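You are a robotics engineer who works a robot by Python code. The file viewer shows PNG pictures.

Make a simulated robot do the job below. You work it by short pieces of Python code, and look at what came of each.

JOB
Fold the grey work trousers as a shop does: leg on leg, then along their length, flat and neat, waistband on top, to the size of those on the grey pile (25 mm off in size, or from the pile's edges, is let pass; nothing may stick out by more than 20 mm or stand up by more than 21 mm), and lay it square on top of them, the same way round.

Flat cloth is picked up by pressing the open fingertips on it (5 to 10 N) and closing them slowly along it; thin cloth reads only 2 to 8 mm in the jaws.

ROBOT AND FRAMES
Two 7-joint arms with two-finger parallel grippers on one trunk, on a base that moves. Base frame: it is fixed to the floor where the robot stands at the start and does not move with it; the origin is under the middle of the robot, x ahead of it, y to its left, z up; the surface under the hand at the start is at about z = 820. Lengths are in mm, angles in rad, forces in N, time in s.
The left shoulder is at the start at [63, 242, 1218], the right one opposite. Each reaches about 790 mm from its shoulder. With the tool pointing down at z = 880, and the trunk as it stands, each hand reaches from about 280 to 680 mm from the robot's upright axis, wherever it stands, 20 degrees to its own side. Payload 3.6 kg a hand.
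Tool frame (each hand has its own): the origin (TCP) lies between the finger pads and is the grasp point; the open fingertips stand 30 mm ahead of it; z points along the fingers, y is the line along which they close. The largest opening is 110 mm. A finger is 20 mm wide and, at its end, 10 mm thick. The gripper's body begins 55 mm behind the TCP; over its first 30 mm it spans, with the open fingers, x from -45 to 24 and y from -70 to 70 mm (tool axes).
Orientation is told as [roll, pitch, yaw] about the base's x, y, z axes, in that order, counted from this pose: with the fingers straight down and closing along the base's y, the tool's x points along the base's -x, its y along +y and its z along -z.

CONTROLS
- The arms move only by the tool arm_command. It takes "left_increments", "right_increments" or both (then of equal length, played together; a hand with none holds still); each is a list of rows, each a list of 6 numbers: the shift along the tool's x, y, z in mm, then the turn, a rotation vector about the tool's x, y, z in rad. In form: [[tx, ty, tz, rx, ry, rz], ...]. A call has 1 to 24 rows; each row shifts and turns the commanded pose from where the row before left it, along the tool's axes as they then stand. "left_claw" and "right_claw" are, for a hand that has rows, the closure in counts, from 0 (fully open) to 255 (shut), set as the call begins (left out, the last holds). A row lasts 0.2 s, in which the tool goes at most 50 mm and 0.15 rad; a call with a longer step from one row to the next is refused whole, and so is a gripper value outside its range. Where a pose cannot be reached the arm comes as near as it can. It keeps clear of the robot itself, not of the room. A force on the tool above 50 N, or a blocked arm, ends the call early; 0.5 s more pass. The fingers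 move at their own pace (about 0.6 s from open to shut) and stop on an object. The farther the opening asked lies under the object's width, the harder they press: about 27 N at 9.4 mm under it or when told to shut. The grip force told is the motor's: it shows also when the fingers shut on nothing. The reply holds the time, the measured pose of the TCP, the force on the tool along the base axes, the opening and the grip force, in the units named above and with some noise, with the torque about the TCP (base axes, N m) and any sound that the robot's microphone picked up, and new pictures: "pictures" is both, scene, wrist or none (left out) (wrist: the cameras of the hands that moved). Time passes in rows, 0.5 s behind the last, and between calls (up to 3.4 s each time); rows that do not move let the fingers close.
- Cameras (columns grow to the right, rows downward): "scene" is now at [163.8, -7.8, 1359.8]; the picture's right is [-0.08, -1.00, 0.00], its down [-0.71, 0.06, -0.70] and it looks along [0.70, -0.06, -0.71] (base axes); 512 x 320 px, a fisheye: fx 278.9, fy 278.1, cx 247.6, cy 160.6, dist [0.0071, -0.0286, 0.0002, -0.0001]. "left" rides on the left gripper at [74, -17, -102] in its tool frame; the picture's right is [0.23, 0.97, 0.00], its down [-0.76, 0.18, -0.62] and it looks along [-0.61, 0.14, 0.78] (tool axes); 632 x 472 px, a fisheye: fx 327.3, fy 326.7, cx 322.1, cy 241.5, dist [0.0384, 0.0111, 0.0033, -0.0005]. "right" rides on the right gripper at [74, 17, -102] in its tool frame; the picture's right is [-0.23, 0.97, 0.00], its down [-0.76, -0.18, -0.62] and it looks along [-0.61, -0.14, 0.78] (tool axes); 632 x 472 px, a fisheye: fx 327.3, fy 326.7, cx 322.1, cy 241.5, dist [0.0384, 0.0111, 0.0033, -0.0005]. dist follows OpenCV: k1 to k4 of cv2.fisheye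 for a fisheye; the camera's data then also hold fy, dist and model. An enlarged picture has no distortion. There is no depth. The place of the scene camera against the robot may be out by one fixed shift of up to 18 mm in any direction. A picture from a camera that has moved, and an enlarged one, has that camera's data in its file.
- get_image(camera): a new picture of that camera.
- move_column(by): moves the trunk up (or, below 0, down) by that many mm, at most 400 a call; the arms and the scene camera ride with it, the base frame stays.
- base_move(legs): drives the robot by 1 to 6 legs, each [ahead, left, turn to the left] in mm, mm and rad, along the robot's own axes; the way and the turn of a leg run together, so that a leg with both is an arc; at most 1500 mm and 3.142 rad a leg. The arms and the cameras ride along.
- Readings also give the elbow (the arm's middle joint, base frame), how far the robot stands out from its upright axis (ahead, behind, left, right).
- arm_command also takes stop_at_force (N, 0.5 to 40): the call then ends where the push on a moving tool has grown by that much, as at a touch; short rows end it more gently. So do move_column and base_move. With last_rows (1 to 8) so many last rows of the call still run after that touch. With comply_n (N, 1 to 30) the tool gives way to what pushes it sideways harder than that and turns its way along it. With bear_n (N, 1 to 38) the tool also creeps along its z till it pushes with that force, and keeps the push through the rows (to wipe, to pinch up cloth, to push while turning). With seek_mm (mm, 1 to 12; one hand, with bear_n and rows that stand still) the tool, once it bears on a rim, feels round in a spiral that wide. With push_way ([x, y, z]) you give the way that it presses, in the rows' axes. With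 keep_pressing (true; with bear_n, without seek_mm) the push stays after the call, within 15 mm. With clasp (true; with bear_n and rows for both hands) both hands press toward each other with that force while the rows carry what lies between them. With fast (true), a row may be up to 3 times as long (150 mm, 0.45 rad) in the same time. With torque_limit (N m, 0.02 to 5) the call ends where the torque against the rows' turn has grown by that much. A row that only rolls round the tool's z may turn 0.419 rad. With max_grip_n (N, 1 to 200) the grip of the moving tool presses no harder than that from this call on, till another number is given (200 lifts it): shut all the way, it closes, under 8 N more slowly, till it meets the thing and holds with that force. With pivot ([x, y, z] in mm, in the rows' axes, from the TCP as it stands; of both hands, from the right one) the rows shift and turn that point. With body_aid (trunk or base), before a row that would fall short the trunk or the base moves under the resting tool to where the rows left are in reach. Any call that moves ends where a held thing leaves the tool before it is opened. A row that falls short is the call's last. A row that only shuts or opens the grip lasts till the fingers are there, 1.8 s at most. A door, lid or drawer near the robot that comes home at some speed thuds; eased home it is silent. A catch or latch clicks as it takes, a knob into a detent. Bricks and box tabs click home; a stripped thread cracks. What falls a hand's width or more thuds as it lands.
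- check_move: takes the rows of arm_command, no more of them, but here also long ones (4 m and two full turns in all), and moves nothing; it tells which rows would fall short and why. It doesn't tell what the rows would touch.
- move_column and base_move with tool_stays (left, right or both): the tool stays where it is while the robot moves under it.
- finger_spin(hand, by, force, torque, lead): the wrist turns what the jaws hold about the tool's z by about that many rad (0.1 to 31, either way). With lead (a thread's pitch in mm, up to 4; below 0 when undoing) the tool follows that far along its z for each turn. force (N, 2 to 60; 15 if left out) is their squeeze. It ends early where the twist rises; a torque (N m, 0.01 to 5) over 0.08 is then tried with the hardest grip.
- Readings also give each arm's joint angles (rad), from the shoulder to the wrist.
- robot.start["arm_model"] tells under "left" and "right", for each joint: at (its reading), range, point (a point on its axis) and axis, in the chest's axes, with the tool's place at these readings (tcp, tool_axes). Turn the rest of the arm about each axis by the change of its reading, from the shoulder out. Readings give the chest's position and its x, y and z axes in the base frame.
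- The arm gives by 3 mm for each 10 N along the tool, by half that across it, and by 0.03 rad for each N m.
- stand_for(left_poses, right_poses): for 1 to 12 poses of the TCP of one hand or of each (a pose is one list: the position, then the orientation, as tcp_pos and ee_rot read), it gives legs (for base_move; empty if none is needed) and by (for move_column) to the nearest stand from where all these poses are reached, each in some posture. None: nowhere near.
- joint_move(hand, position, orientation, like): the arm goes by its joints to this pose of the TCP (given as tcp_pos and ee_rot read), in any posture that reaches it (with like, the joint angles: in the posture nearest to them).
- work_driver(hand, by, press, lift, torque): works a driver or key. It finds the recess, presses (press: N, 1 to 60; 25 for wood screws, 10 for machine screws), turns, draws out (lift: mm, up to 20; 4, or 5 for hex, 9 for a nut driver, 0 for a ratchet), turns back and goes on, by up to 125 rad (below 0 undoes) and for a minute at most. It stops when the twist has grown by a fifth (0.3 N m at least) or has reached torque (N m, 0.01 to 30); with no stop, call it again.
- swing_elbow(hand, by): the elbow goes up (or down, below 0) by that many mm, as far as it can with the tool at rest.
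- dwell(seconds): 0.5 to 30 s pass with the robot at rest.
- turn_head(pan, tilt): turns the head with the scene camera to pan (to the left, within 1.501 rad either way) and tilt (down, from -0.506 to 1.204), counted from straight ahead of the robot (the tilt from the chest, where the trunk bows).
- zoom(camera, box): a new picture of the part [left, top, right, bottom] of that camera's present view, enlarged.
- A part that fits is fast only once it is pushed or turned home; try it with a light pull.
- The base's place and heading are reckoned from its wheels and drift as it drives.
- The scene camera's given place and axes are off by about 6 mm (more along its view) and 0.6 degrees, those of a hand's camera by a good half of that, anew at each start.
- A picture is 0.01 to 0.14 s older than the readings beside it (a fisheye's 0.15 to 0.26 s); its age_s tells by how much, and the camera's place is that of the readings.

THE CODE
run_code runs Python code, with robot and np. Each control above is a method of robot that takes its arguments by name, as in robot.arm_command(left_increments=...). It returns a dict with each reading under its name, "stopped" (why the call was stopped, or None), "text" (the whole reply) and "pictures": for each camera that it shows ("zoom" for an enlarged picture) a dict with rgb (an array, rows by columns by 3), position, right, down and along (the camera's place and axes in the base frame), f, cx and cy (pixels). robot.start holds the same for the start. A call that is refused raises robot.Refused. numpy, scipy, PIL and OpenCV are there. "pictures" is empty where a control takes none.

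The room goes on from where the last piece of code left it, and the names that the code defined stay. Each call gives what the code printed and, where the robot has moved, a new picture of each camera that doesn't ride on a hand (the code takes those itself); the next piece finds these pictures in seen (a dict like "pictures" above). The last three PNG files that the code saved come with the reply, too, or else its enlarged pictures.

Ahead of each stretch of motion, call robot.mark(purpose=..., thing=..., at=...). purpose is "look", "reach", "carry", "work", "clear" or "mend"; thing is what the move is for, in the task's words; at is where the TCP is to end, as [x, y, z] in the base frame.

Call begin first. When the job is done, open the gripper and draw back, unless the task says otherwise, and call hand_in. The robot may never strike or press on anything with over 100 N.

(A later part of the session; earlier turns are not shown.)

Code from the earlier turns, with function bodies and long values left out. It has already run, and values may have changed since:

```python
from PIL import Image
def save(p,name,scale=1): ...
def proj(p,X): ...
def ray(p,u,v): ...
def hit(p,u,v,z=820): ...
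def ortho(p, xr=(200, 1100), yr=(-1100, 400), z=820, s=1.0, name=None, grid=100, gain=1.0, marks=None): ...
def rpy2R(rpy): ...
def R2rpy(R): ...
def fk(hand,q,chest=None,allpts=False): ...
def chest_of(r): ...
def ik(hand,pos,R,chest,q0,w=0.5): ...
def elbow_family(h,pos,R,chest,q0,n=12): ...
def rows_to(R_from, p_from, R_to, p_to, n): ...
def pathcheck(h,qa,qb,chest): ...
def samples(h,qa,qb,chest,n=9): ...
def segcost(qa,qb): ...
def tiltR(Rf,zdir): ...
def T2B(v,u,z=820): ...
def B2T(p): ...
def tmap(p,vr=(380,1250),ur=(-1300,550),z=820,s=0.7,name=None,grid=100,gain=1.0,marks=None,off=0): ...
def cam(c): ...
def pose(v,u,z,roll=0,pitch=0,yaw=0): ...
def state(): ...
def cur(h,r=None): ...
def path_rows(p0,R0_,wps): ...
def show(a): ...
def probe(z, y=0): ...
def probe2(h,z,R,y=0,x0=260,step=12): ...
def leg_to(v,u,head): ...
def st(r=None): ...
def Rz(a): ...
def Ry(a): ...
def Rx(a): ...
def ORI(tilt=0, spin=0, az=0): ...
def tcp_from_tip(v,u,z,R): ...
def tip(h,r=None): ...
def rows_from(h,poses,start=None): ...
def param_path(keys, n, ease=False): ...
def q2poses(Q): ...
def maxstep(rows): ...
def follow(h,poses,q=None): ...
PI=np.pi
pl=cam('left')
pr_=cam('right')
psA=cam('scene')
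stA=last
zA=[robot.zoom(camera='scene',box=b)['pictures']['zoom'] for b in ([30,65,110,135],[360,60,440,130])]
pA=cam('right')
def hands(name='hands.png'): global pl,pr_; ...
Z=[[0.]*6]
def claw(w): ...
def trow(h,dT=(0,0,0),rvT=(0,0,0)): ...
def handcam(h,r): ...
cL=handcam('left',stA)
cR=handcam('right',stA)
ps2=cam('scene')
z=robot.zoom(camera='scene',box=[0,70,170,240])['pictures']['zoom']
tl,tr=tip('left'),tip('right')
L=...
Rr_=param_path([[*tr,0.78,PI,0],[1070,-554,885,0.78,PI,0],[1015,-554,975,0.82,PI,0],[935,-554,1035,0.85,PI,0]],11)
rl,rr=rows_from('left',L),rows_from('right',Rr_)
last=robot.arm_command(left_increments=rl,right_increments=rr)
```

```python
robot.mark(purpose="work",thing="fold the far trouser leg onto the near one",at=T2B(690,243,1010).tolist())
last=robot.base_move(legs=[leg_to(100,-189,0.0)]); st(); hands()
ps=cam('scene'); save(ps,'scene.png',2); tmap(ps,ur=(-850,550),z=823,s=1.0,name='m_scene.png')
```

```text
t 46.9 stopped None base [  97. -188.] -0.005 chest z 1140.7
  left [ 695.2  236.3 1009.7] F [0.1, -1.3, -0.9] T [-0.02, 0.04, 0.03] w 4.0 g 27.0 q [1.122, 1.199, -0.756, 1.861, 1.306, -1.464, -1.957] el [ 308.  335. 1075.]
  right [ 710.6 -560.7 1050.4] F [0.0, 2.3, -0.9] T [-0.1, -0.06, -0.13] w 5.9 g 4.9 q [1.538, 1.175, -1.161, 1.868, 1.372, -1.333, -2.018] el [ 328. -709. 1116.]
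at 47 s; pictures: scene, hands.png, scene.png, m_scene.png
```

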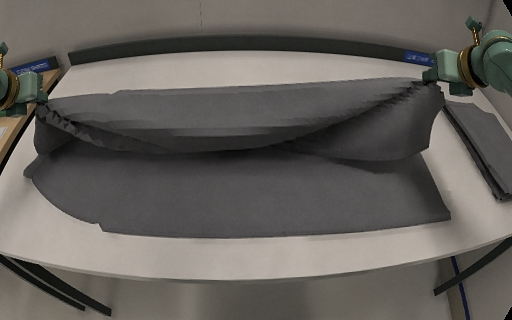

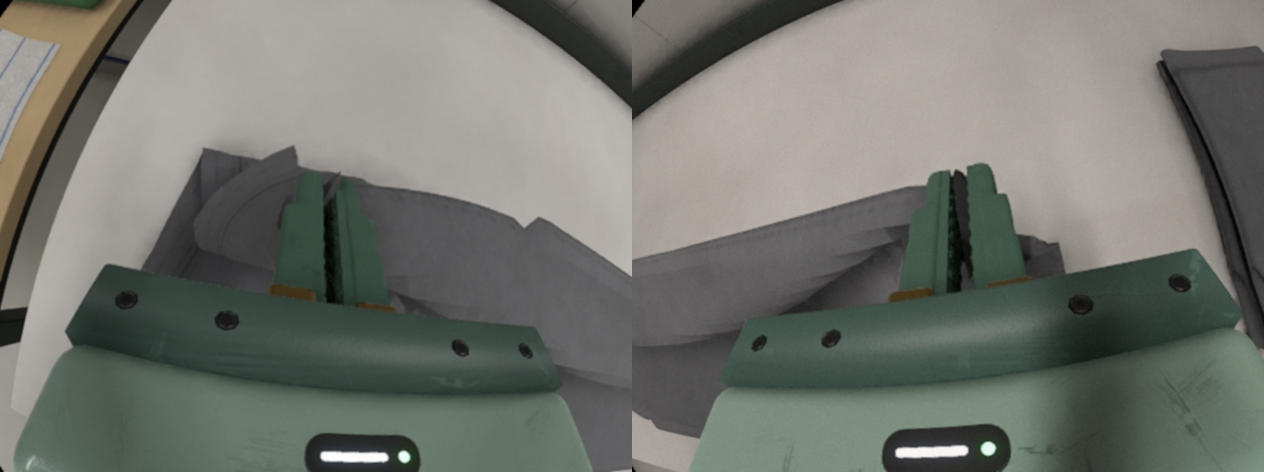

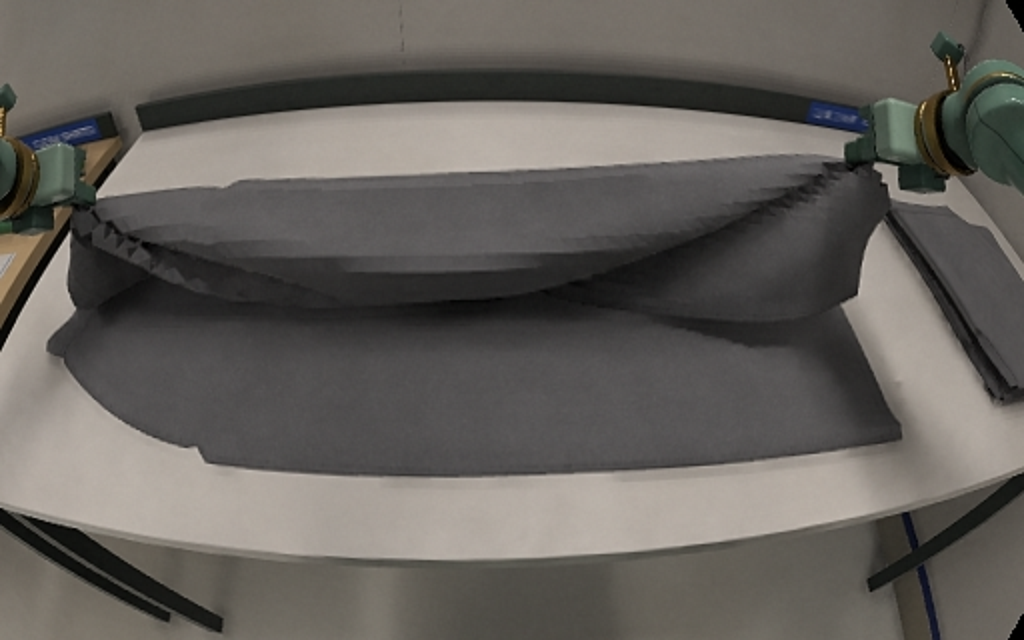

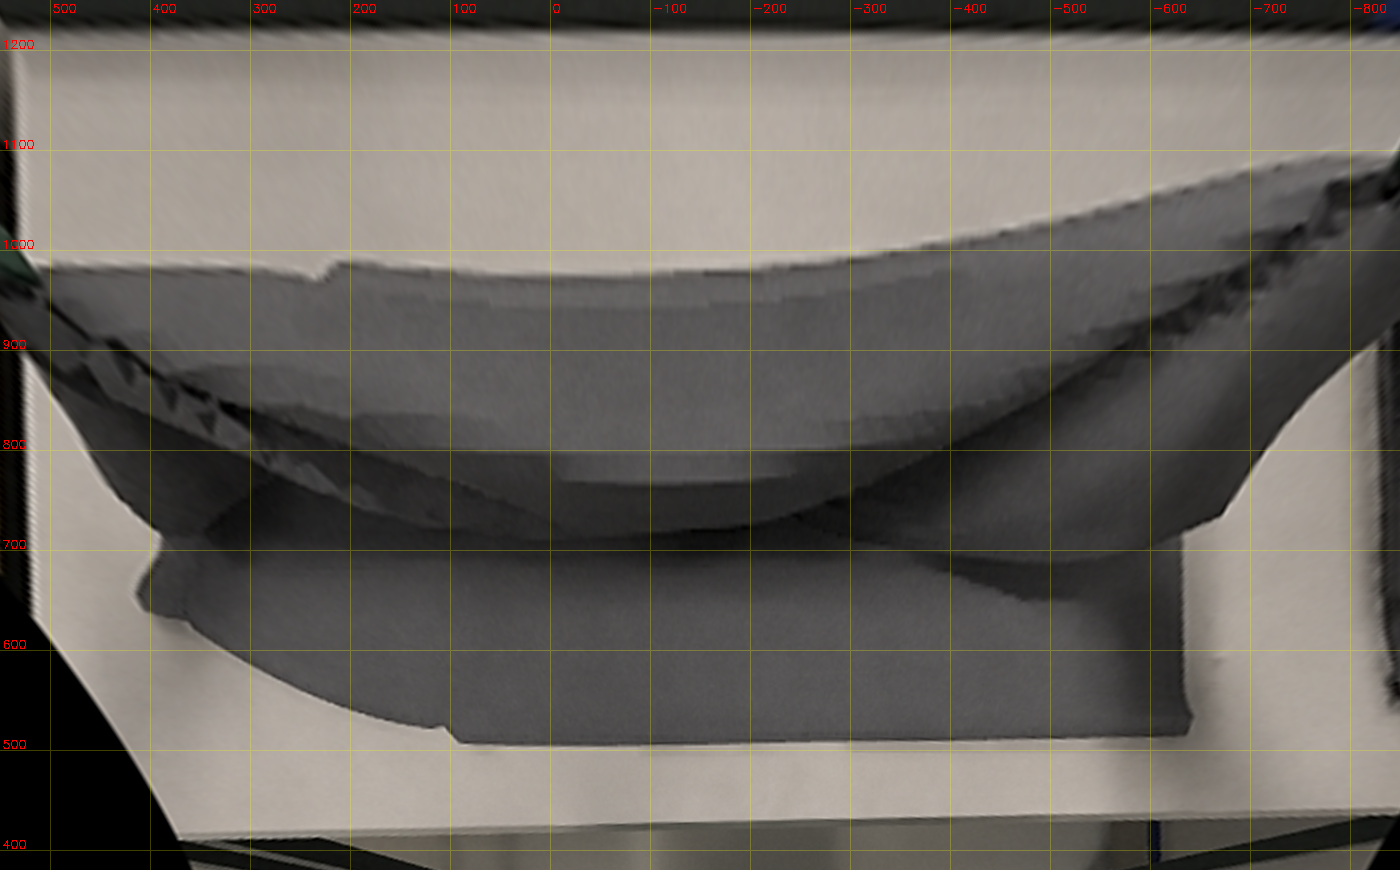

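```python
tl,tr=tip('left'),tip('right'); print(tl,tr)
L=param_path([[*tl,0.8,-PI,0.18],[700,243,995,1.25,-PI,0.05],[680,243,985,1.7,-PI,-0.1]],9)
Rr_=param_path([[*tr,0.85,PI,-0.02],[715,-557,1035,1.3,PI,0],[690,-557,1022,1.75,PI,0]],9)
rl,rr=rows_from('left',L),rows_from('right',Rr_)
print(maxstep(rl),maxstep(rr))
L2=L+q2poses([[620,243,945,1.7,-PI,-0.2],[575,243,895,1.6,-PI,-0.3]]); R2=Rr_+q2poses([[610,-557,965,1.7,PI,0],[545,-557,895,1.6,PI,0]])
print(robot.check_move(left_increments=rows_from('left',L2),right_increments=rows_from('right',R2))['text'])
for h,pp in [('left',L2),('right',R2)]:
    for q,e,el in follow(h,pp)[-3:]: print(h,q.round(2),round(e,1),el.round())
```

```text
[716.19326847 240.10911788 988.60622536] [ 733.03194296 -561.00748511 1030.51055039]
(np.float64(7.3), np.float64(0.115)) (np.float64(8.4), np.float64(0.104))
every row is in reach
left [ 0.42  1.46 -0.76  1.93 -1.04 -0.8  -0.36] 0.0 [ 224.  360. 1089.]
left [ 0.29  1.57 -0.89  1.94 -1.25 -1.06 -0.01] 0.0 [ 211.  364. 1116.]
left [ 0.2   1.61 -0.98  1.9  -1.4  -1.13  0.16] 0.0 [ 207.  365. 1124.]
right [ 0.87  1.33 -1.12  2.1  -0.59 -1.03 -0.78] 0.0 [ 257. -729. 1068.]
right [ 0.69  1.46 -1.25  2.24 -0.72 -1.27 -0.57] 0.0 [ 223. -738. 1086.]
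right [ 0.52  1.47 -1.38  2.25 -0.81 -1.44 -0.44] 0.0 [ 209. -739. 1082.]
at 49 s; pictures: scene
```

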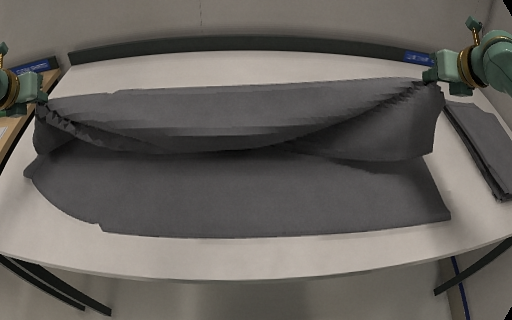

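```python
robot.mark(purpose="work",thing="fold the far trouser leg onto the near one",at=L[-1][0].tolist())
last=robot.arm_command(left_increments=rl,right_increments=rr); st(); hands()
ps=cam('scene'); save(ps,'scene.png',2)
```

```text
t 51.3 stopped None base [  97. -188.] -0.005 chest z 1140.7
  left [650.3 245.3 980.7] F [0.0, -1.3, -0.7] T [-0.04, 0.06, 0.01] w 4.0 g 27.0 q [0.312, 1.445, -0.635, 1.927, -1.061, -0.778, -0.363] el [ 220.  360. 1084.]
  right [ 660.  -556.8 1016.8] F [-0.4, 3.0, -1.6] T [-0.03, -0.09, -0.28] w 5.9 g 5.1 q [0.845, 1.332, -1.089, 2.105, -0.593, -1.021, -0.791] el [ 255. -728. 1067.]
at 52 s; pictures: scene, hands.png, scene.png
```

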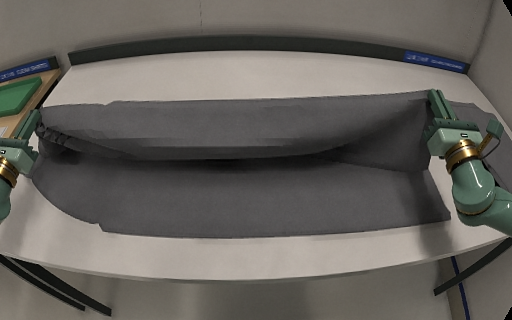

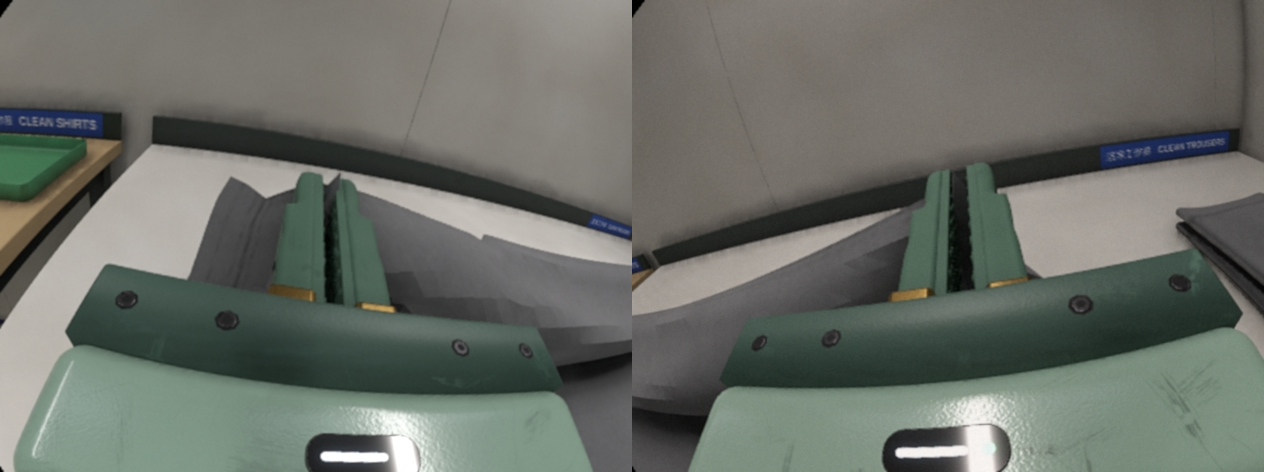

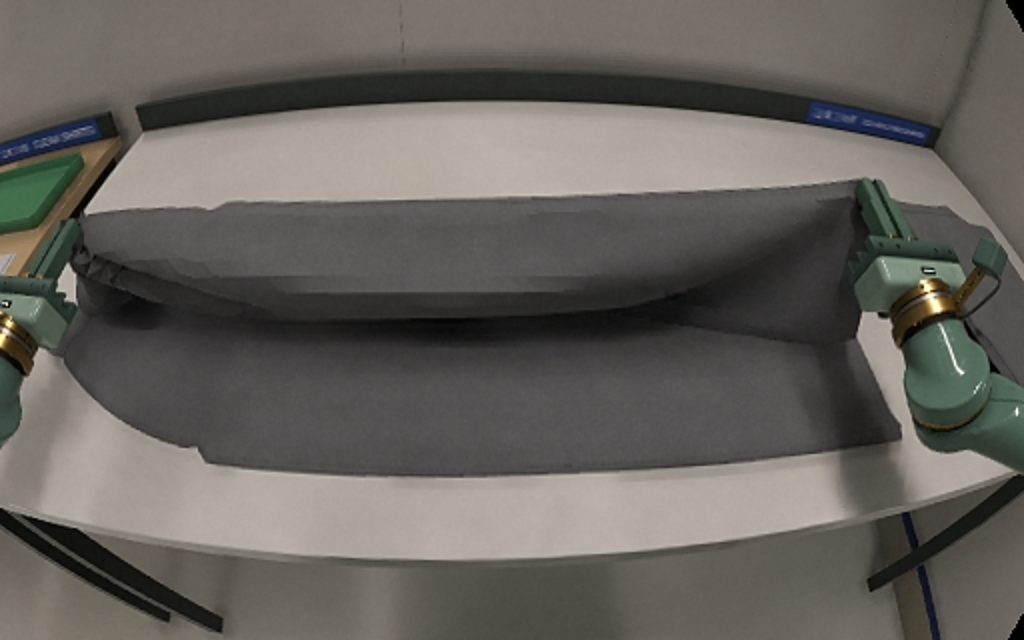

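```python
tl,tr=tip('left'),tip('right')
L=param_path([[*tl,1.7,-PI,-0.1],[630,245,960,1.72,-PI,-0.17],[595,246,925,1.7,-PI,-0.25]],7)
Rr_=param_path([[*tr,1.75,PI,0],[620,-557,990,1.75,PI,0],[570,-557,945,1.72,PI,0]],7)
rl,rr=rows_from('left',L),rows_from('right',Rr_)
robot.mark(purpose="work",thing="fold the far trouser leg onto the near one",at=L[-1][0].tolist())
last=robot.arm_command(left_increments=rl,right_increments=rr); st(); hands()
ps=cam('scene'); save(ps,'scene.png',2)
```

```text
t 53.6 stopped None base [  97. -188.] -0.005 chest z 1140.8
  left [565.9 253.4 921.7] F [0.4, -1.4, -0.4] T [-0.04, 0.04, 0.0] w 4.0 g 26.8 q [0.082, 1.59, -0.792, 1.906, -1.321, -1.173, 0.117] el [ 209.  364. 1120.]
  right [ 540.6 -556.7  940.9] F [-0.4, 2.9, -1.4] T [-0.03, -0.1, -0.24] w 5.9 g 5.3 q [0.51, 1.478, -1.234, 2.271, -0.82, -1.421, -0.452] el [ 211. -739. 1087.]
at 54 s; pictures: scene, hands.png, scene.png
```

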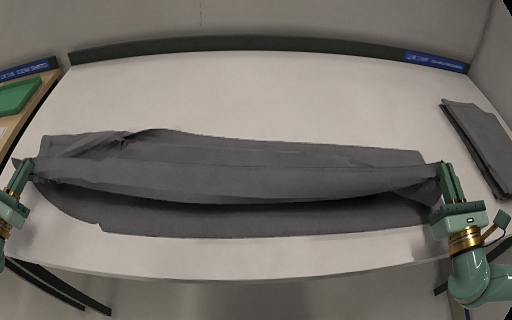

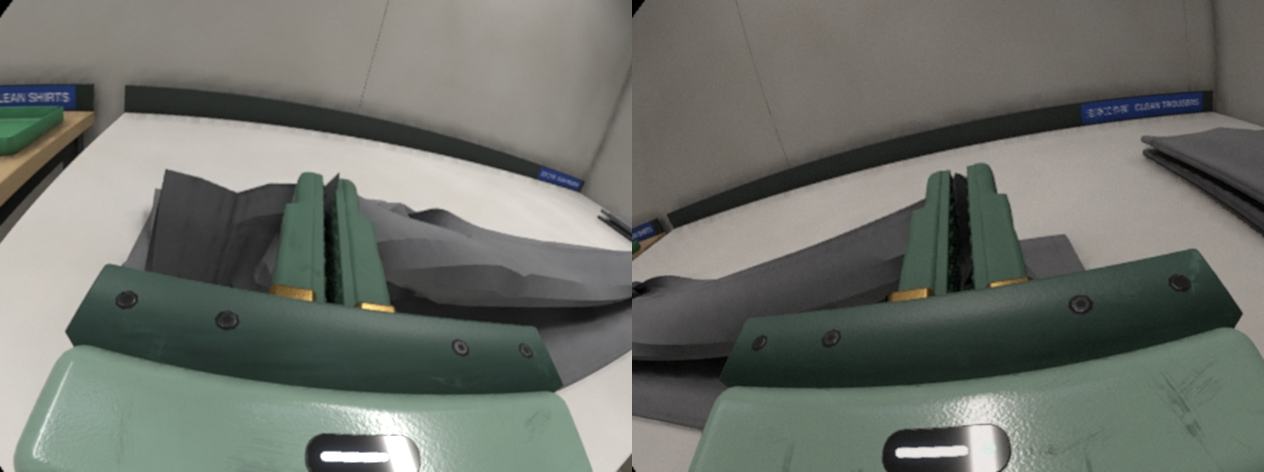

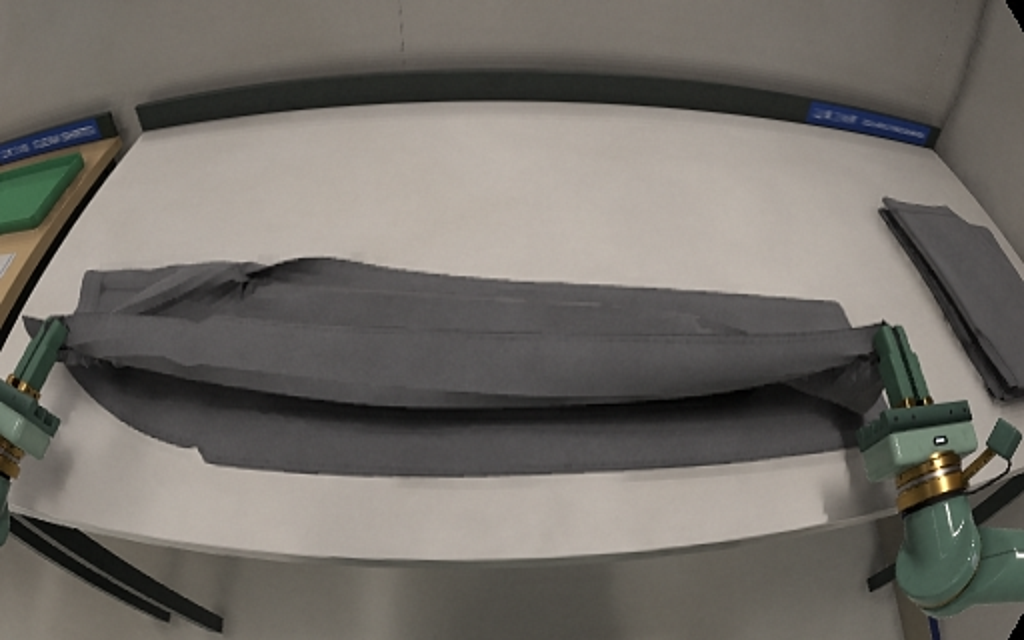

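```python
def zoom(c,box,name=None,scale=1):
    z=robot.zoom(camera=c,box=box)['pictures']['zoom']
    if name: save(z,name,scale)
    return z
def zrow(boxes,name,c='scene'):
    zs=[zoom(c,b) for b in boxes]; Image.fromarray(np.hstack([z['rgb'] for z in zs])).save(name); return zs
zrow([[10,100,170,260],[150,100,310,260],[310,100,470,260]],'zz.png')
tmap(ps,vr=(380,950),ur=(-850,550),z=826,s=1.0,name='m_scene.png')
```

```text
at 55 s; pictures: zz.png, m_scene.png
```

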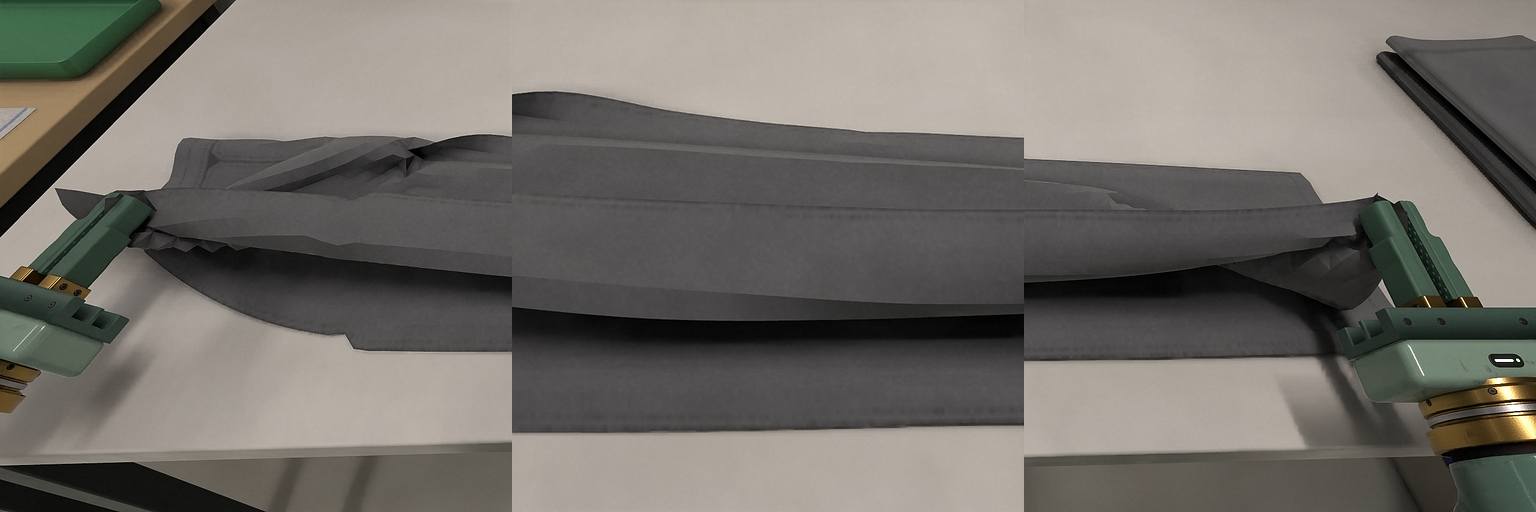

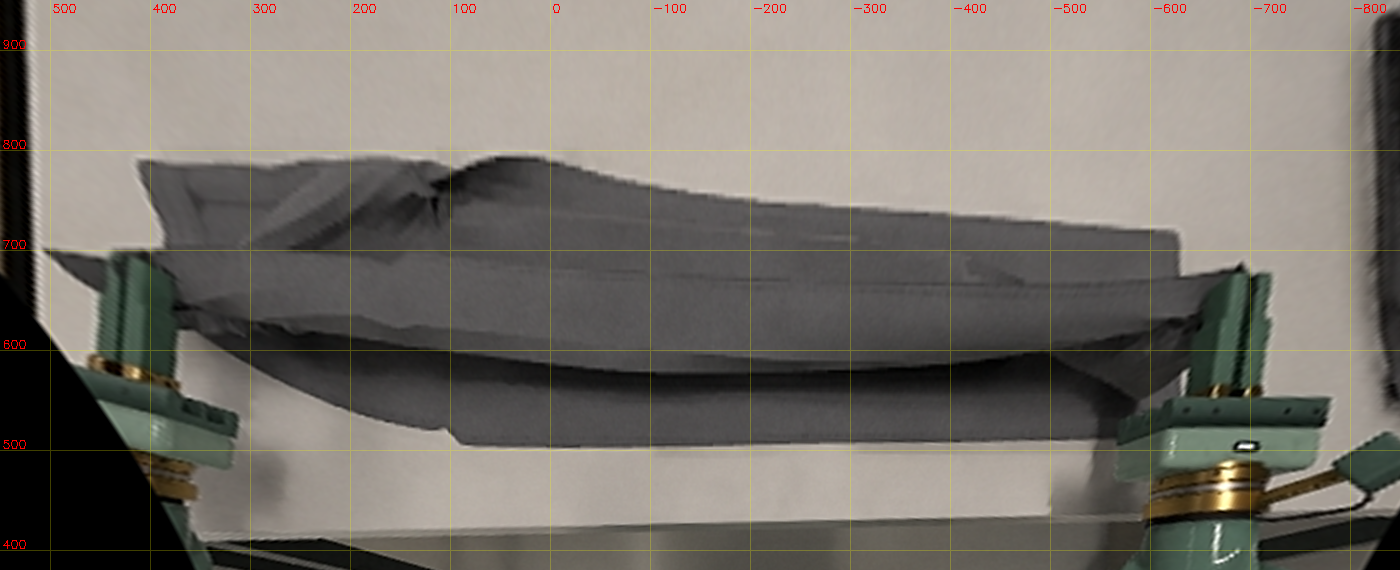

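```python
tl,tr=tip('left'),tip('right'); print(tl,tr,np.linalg.norm(tl-tr))
L=param_path([[*tl,1.7,-PI,-0.25],[640,249,965,1.72,-PI,-0.17],[700,250,1000,1.72,-PI,-0.05]],8)
Rr_=param_path([[*tr,1.72,PI,0],[640,-559,1005,1.75,PI,0],[735,-560,1045,1.75,PI,0]],8)
rl,rr=rows_from('left',L),rows_from('right',Rr_)
robot.mark(purpose="mend",thing="sag in the far trouser leg",at=L[-1][0].tolist())
last=robot.arm_command(left_increments=rl+Z*2,right_increments=rr+Z*2); st(); hands()
print(np.linalg.norm(tip('left')-tip('right')))
ps=cam('scene'); save(ps,'scene.png',2)
```

```text
[594.74953349 246.11445461 925.52248678] [ 570.2262092  -556.63224757  945.49572154] 803.369523566508
t 57.3 stopped None base [  97. -188.] -0.005 chest z 1140.9
  left [670.3 251.9 995.7] F [0.1, -1.8, -0.9] T [-0.06, 0.03, -0.08] w 4.0 g 27.1 q [0.374, 1.388, -0.6, 1.894, -0.974, -0.712, -0.511] el [ 227.  355. 1070.]
  right [ 706.3 -559.6 1038.9] F [-0.1, 3.6, -1.8] T [-0.02, -0.09, -0.27] w 5.9 g 4.8 q [0.963, 1.239, -1.066, 1.974, -0.515, -0.881, -0.925] el [ 282. -719. 1057.]
811.8994800311244
at 58 s; pictures: scene, hands.png, scene.png
```

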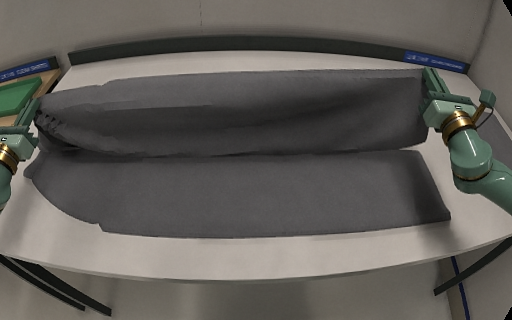

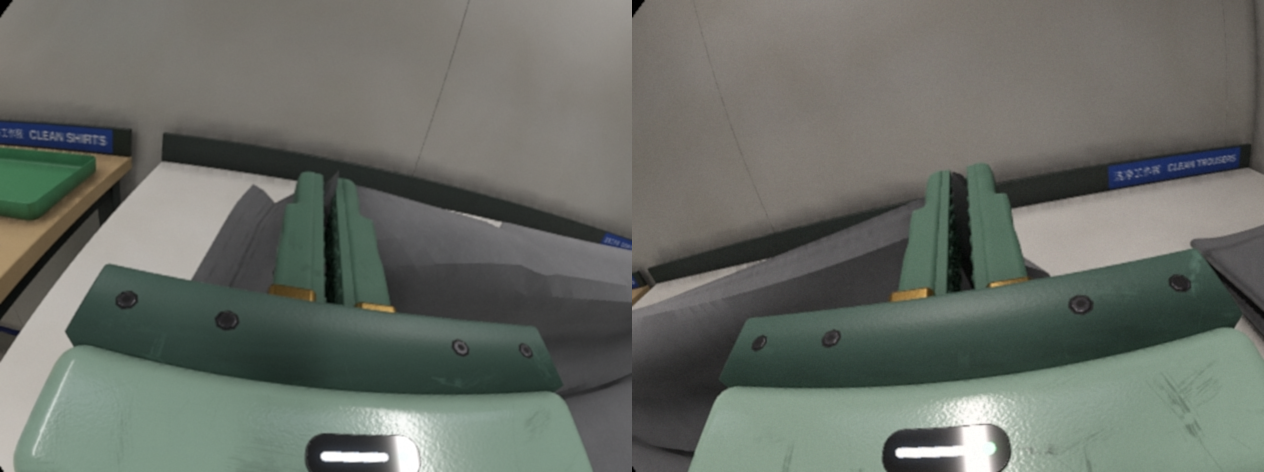

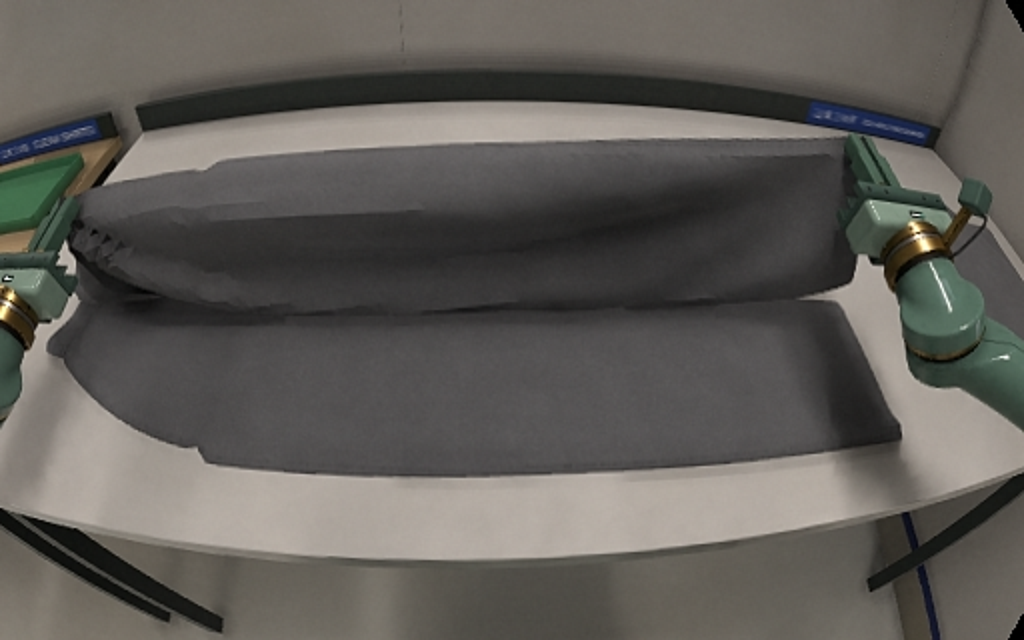

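```python
tl,tr=tip('left'),tip('right')
L=param_path([[*tl,1.72,-PI,-0.05],[712,253,990,1.75,-PI,-0.05],[680,254,970,1.75,-PI,-0.1],[645,254,940,1.7,-PI,-0.17],[622,254,905,1.6,-PI,-0.22]],12)
Rr_=param_path([[*tr,1.75,PI,0],[765,-565,1025,1.8,PI,0],[735,-565,1000,1.8,PI,0],[670,-566,972,1.78,PI,0],[620,-566,938,1.7,PI,0],[595,-566,903,1.6,PI,0]],12)
rl,rr=rows_from('left',L),rows_from('right',Rr_)
print(robot.check_move(left_increments=rl,right_increments=rr)['text'])
robot.mark(purpose="work",thing="lay the far trouser leg on the near one",at=L[-1][0].tolist())
last=robot.arm_command(left_increments=rl+Z*2,right_increments=rr+Z*2); st(); hands()
print(np.linalg.norm(tip('left')-tip('right')))
ps=cam('scene'); zrow([[10,100,170,260],[150,100,310,260],[310,100,470,260]],'zz.png')
tmap(ps,vr=(380,950),ur=(-850,550),z=826,s=1.0,name='m_scene.png')
```

```text
every row is in reach
t 62.0 stopped None base [  97. -188.] -0.005 chest z 1140.0
  left [593.  259.5 904.2] F [-0.7, -2.9, -0.1] T [-0.05, 0.07, -0.04] w 4.0 g 27.2 q [0.148, 1.524, -0.761, 1.852, -1.349, -0.944, 0.023] el [ 210.  363. 1101.]
  right [ 565.1 -566.5  901.8] F [0.1, 4.1, -1.0] T [-0.03, -0.09, -0.24] w 5.9 g 5.2 q [0.464, 1.419, -1.141, 2.164, -0.789, -1.239, -0.525] el [ 216. -736. 1069.]
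820.0481652238523
at 62 s; pictures: scene, hands.png, zz.png, m_scene.png
```

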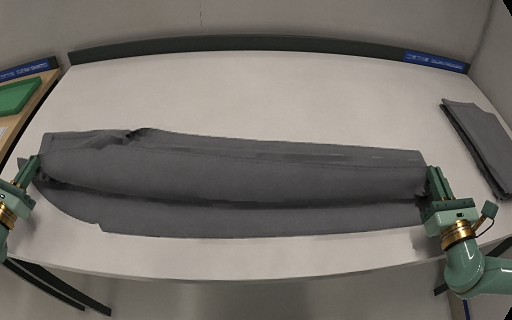

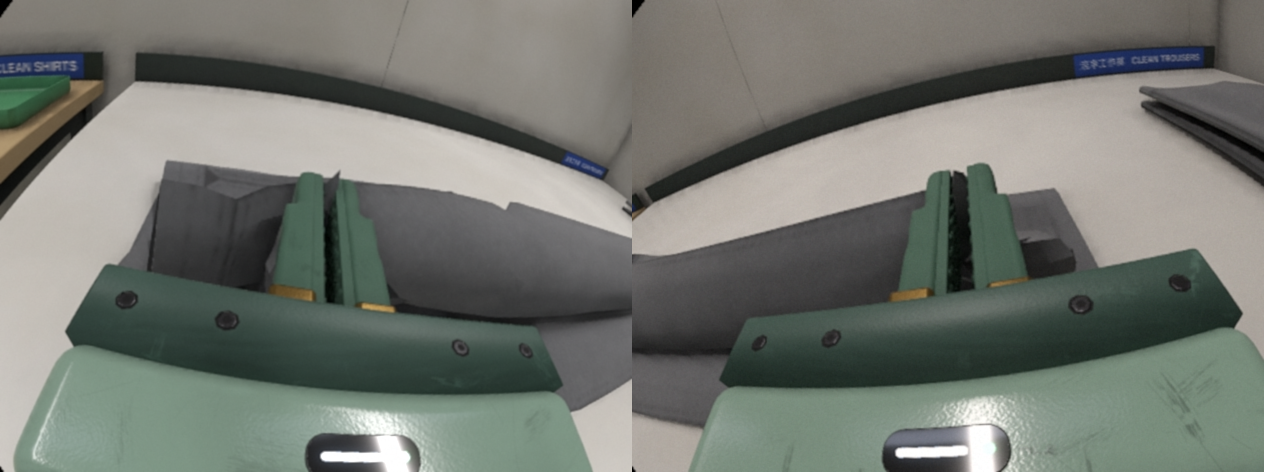

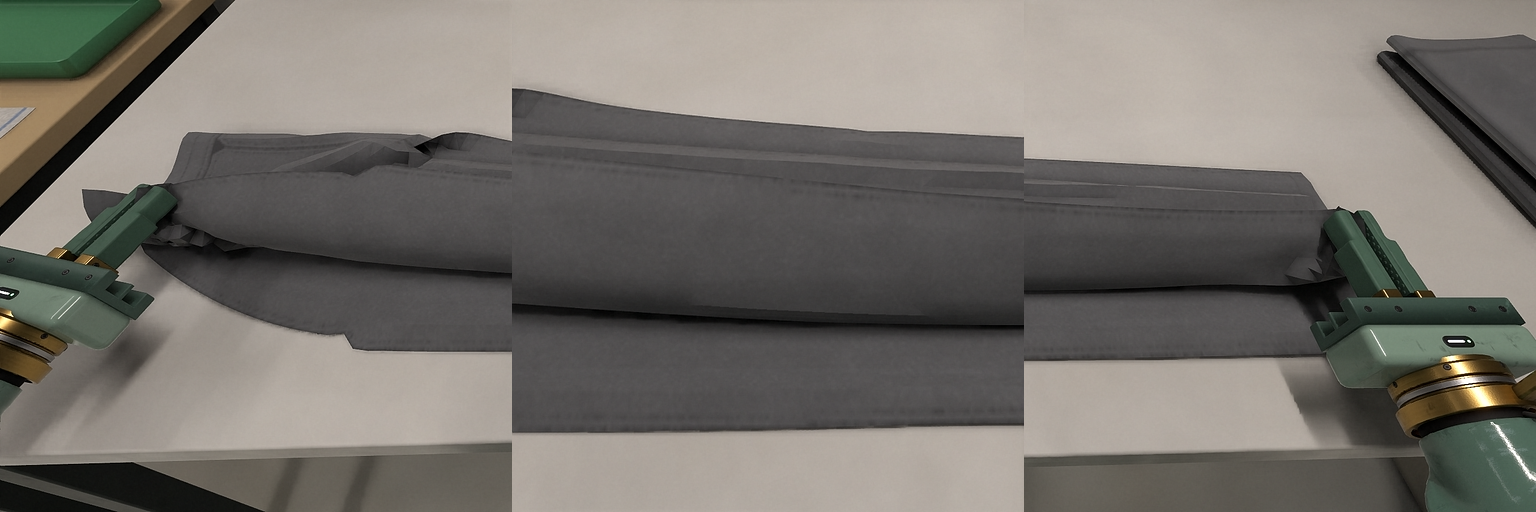

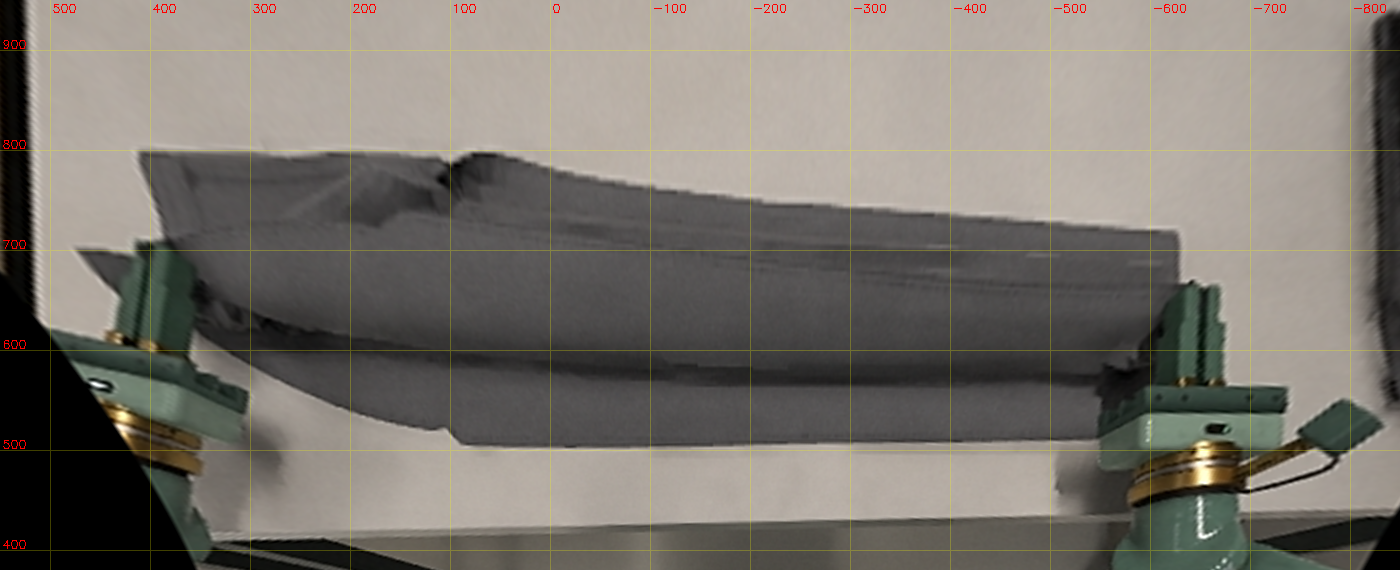

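```python
tl,tr=tip('left'),tip('right')
L=param_path([[*tl,1.6,-PI,-0.22],[560,265,905,1.55,-PI,-0.2],[495,275,915,1.4,-PI,-0.15]],4)
Rr_=param_path([[*tr,1.6,PI,0],[535,-575,903,1.55,PI,0],[470,-585,912,1.4,PI,0]],4)
rl,rr=rows_from('left',L),rows_from('right',Rr_)
t=robot.check_move(left_increments=rl,right_increments=rr)['text']; print(t,maxstep(rl),maxstep(rr))
if t.startswith('every'):
    robot.mark(purpose="clear",thing="outer edge of the far trouser leg",at=L[-1][0].tolist())
    last=robot.arm_command(left_increments=rl+Z*2,right_increments=rr+Z*2,left_claw=claw(50),right_claw=claw(50)); st(); hands()
    ps=cam('scene'); zrow([[10,100,170,260],[150,100,310,260],[310,100,470,260]],'zz.png')
    tmap(ps,vr=(380,950),ur=(-850,550),z=826,s=1.0,name='m_scene.png')
```

```text
every row is in reach (np.float64(32.8), np.float64(0.077)) (np.float64(32.0), np.float64(0.072))
t 64.1 stopped None base [  97. -188.] -0.005 chest z 1141.4
  left [465.5 280.4 920.2] F [0.3, -0.2, 0.2] T [-0.01, 0.03, 0.0] w 49.8 g 0.0 q [0.024, 1.972, -1.131, 2.18, -1.059, -1.395, 0.169] el [ 218.  349. 1232.]
  right [ 439.9 -584.6  918.1] F [-0.7, 1.8, -0.6] T [-0.1, -0.11, -0.26] w 49.8 g 0.1 q [0.326, 1.806, -1.384, 2.485, -0.798, -1.452, -0.321] el [ 184. -742. 1183.]
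at 64 s; pictures: scene, hands.png, zz.png, m_scene.png
```

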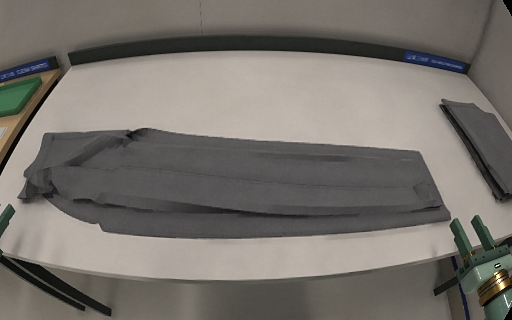

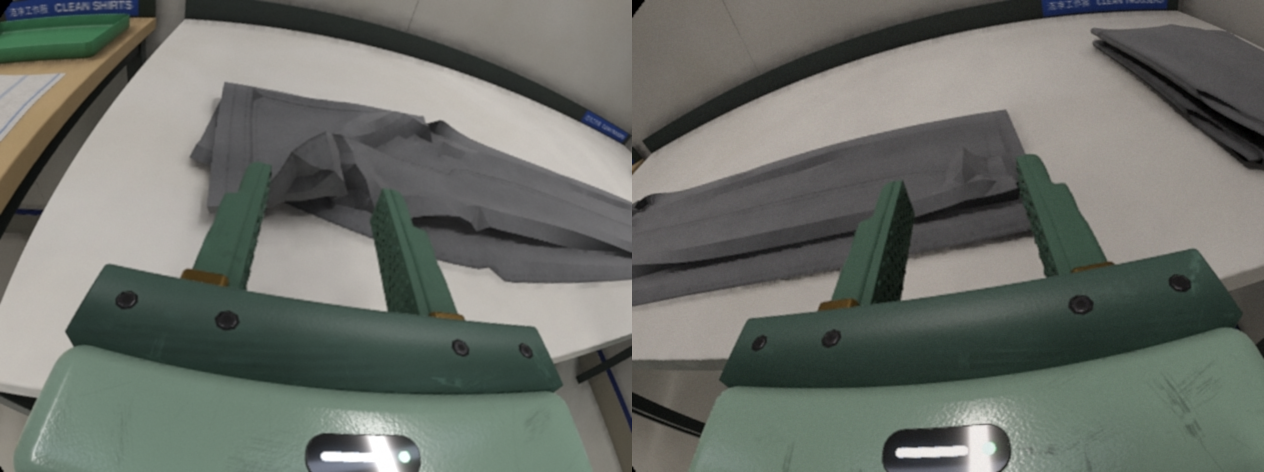

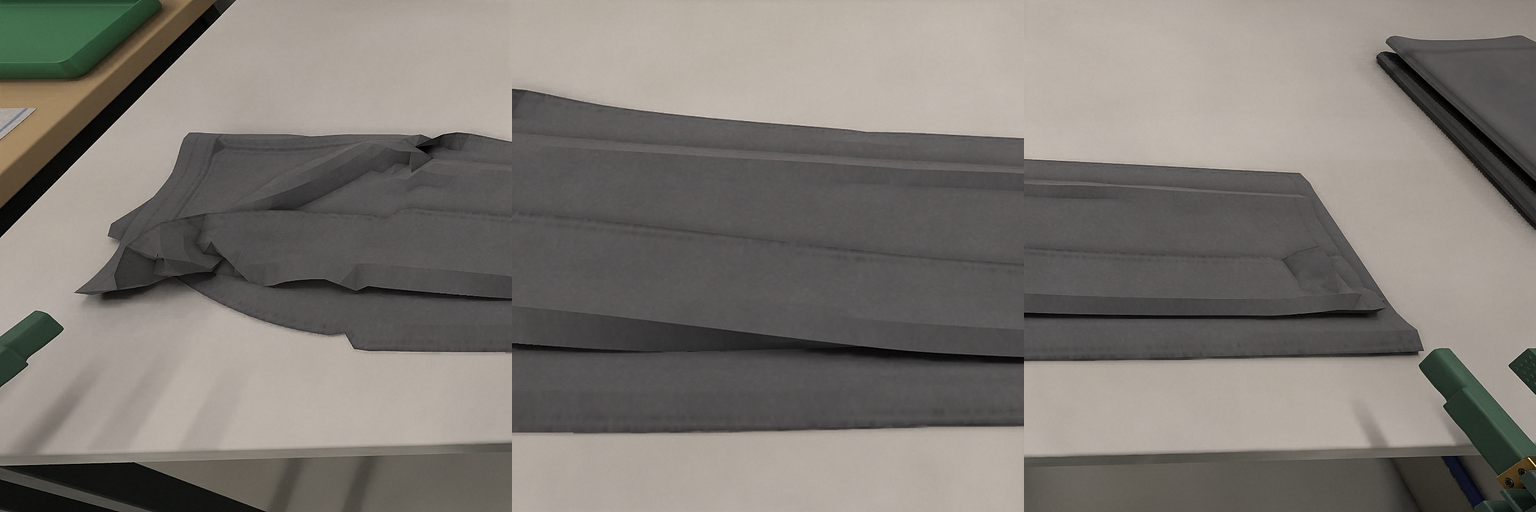

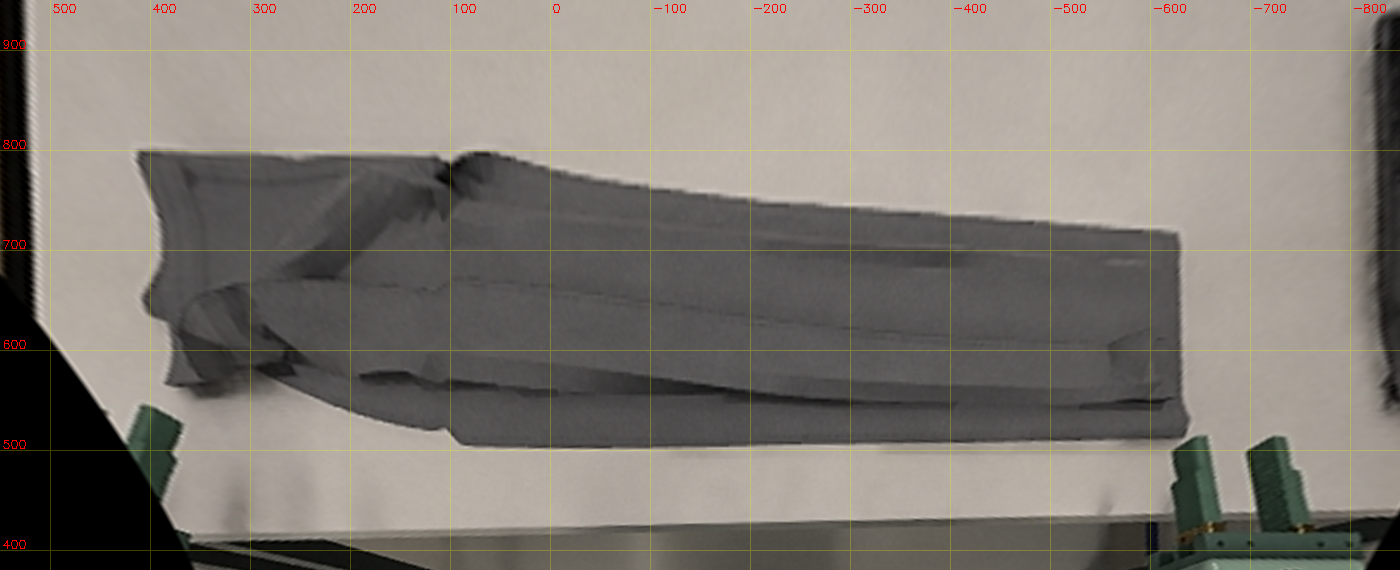

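```python
zl=zoom('left',[170,60,450,280],'zl.png',1.6)
zr=zoom('right',[220,90,420,270],'zr.png',1.4)
zs=zoom('scene',[10,110,160,240],'zs.png',2)
```

```text
at 64 s; pictures: zl.png, zr.png, zs.png
```

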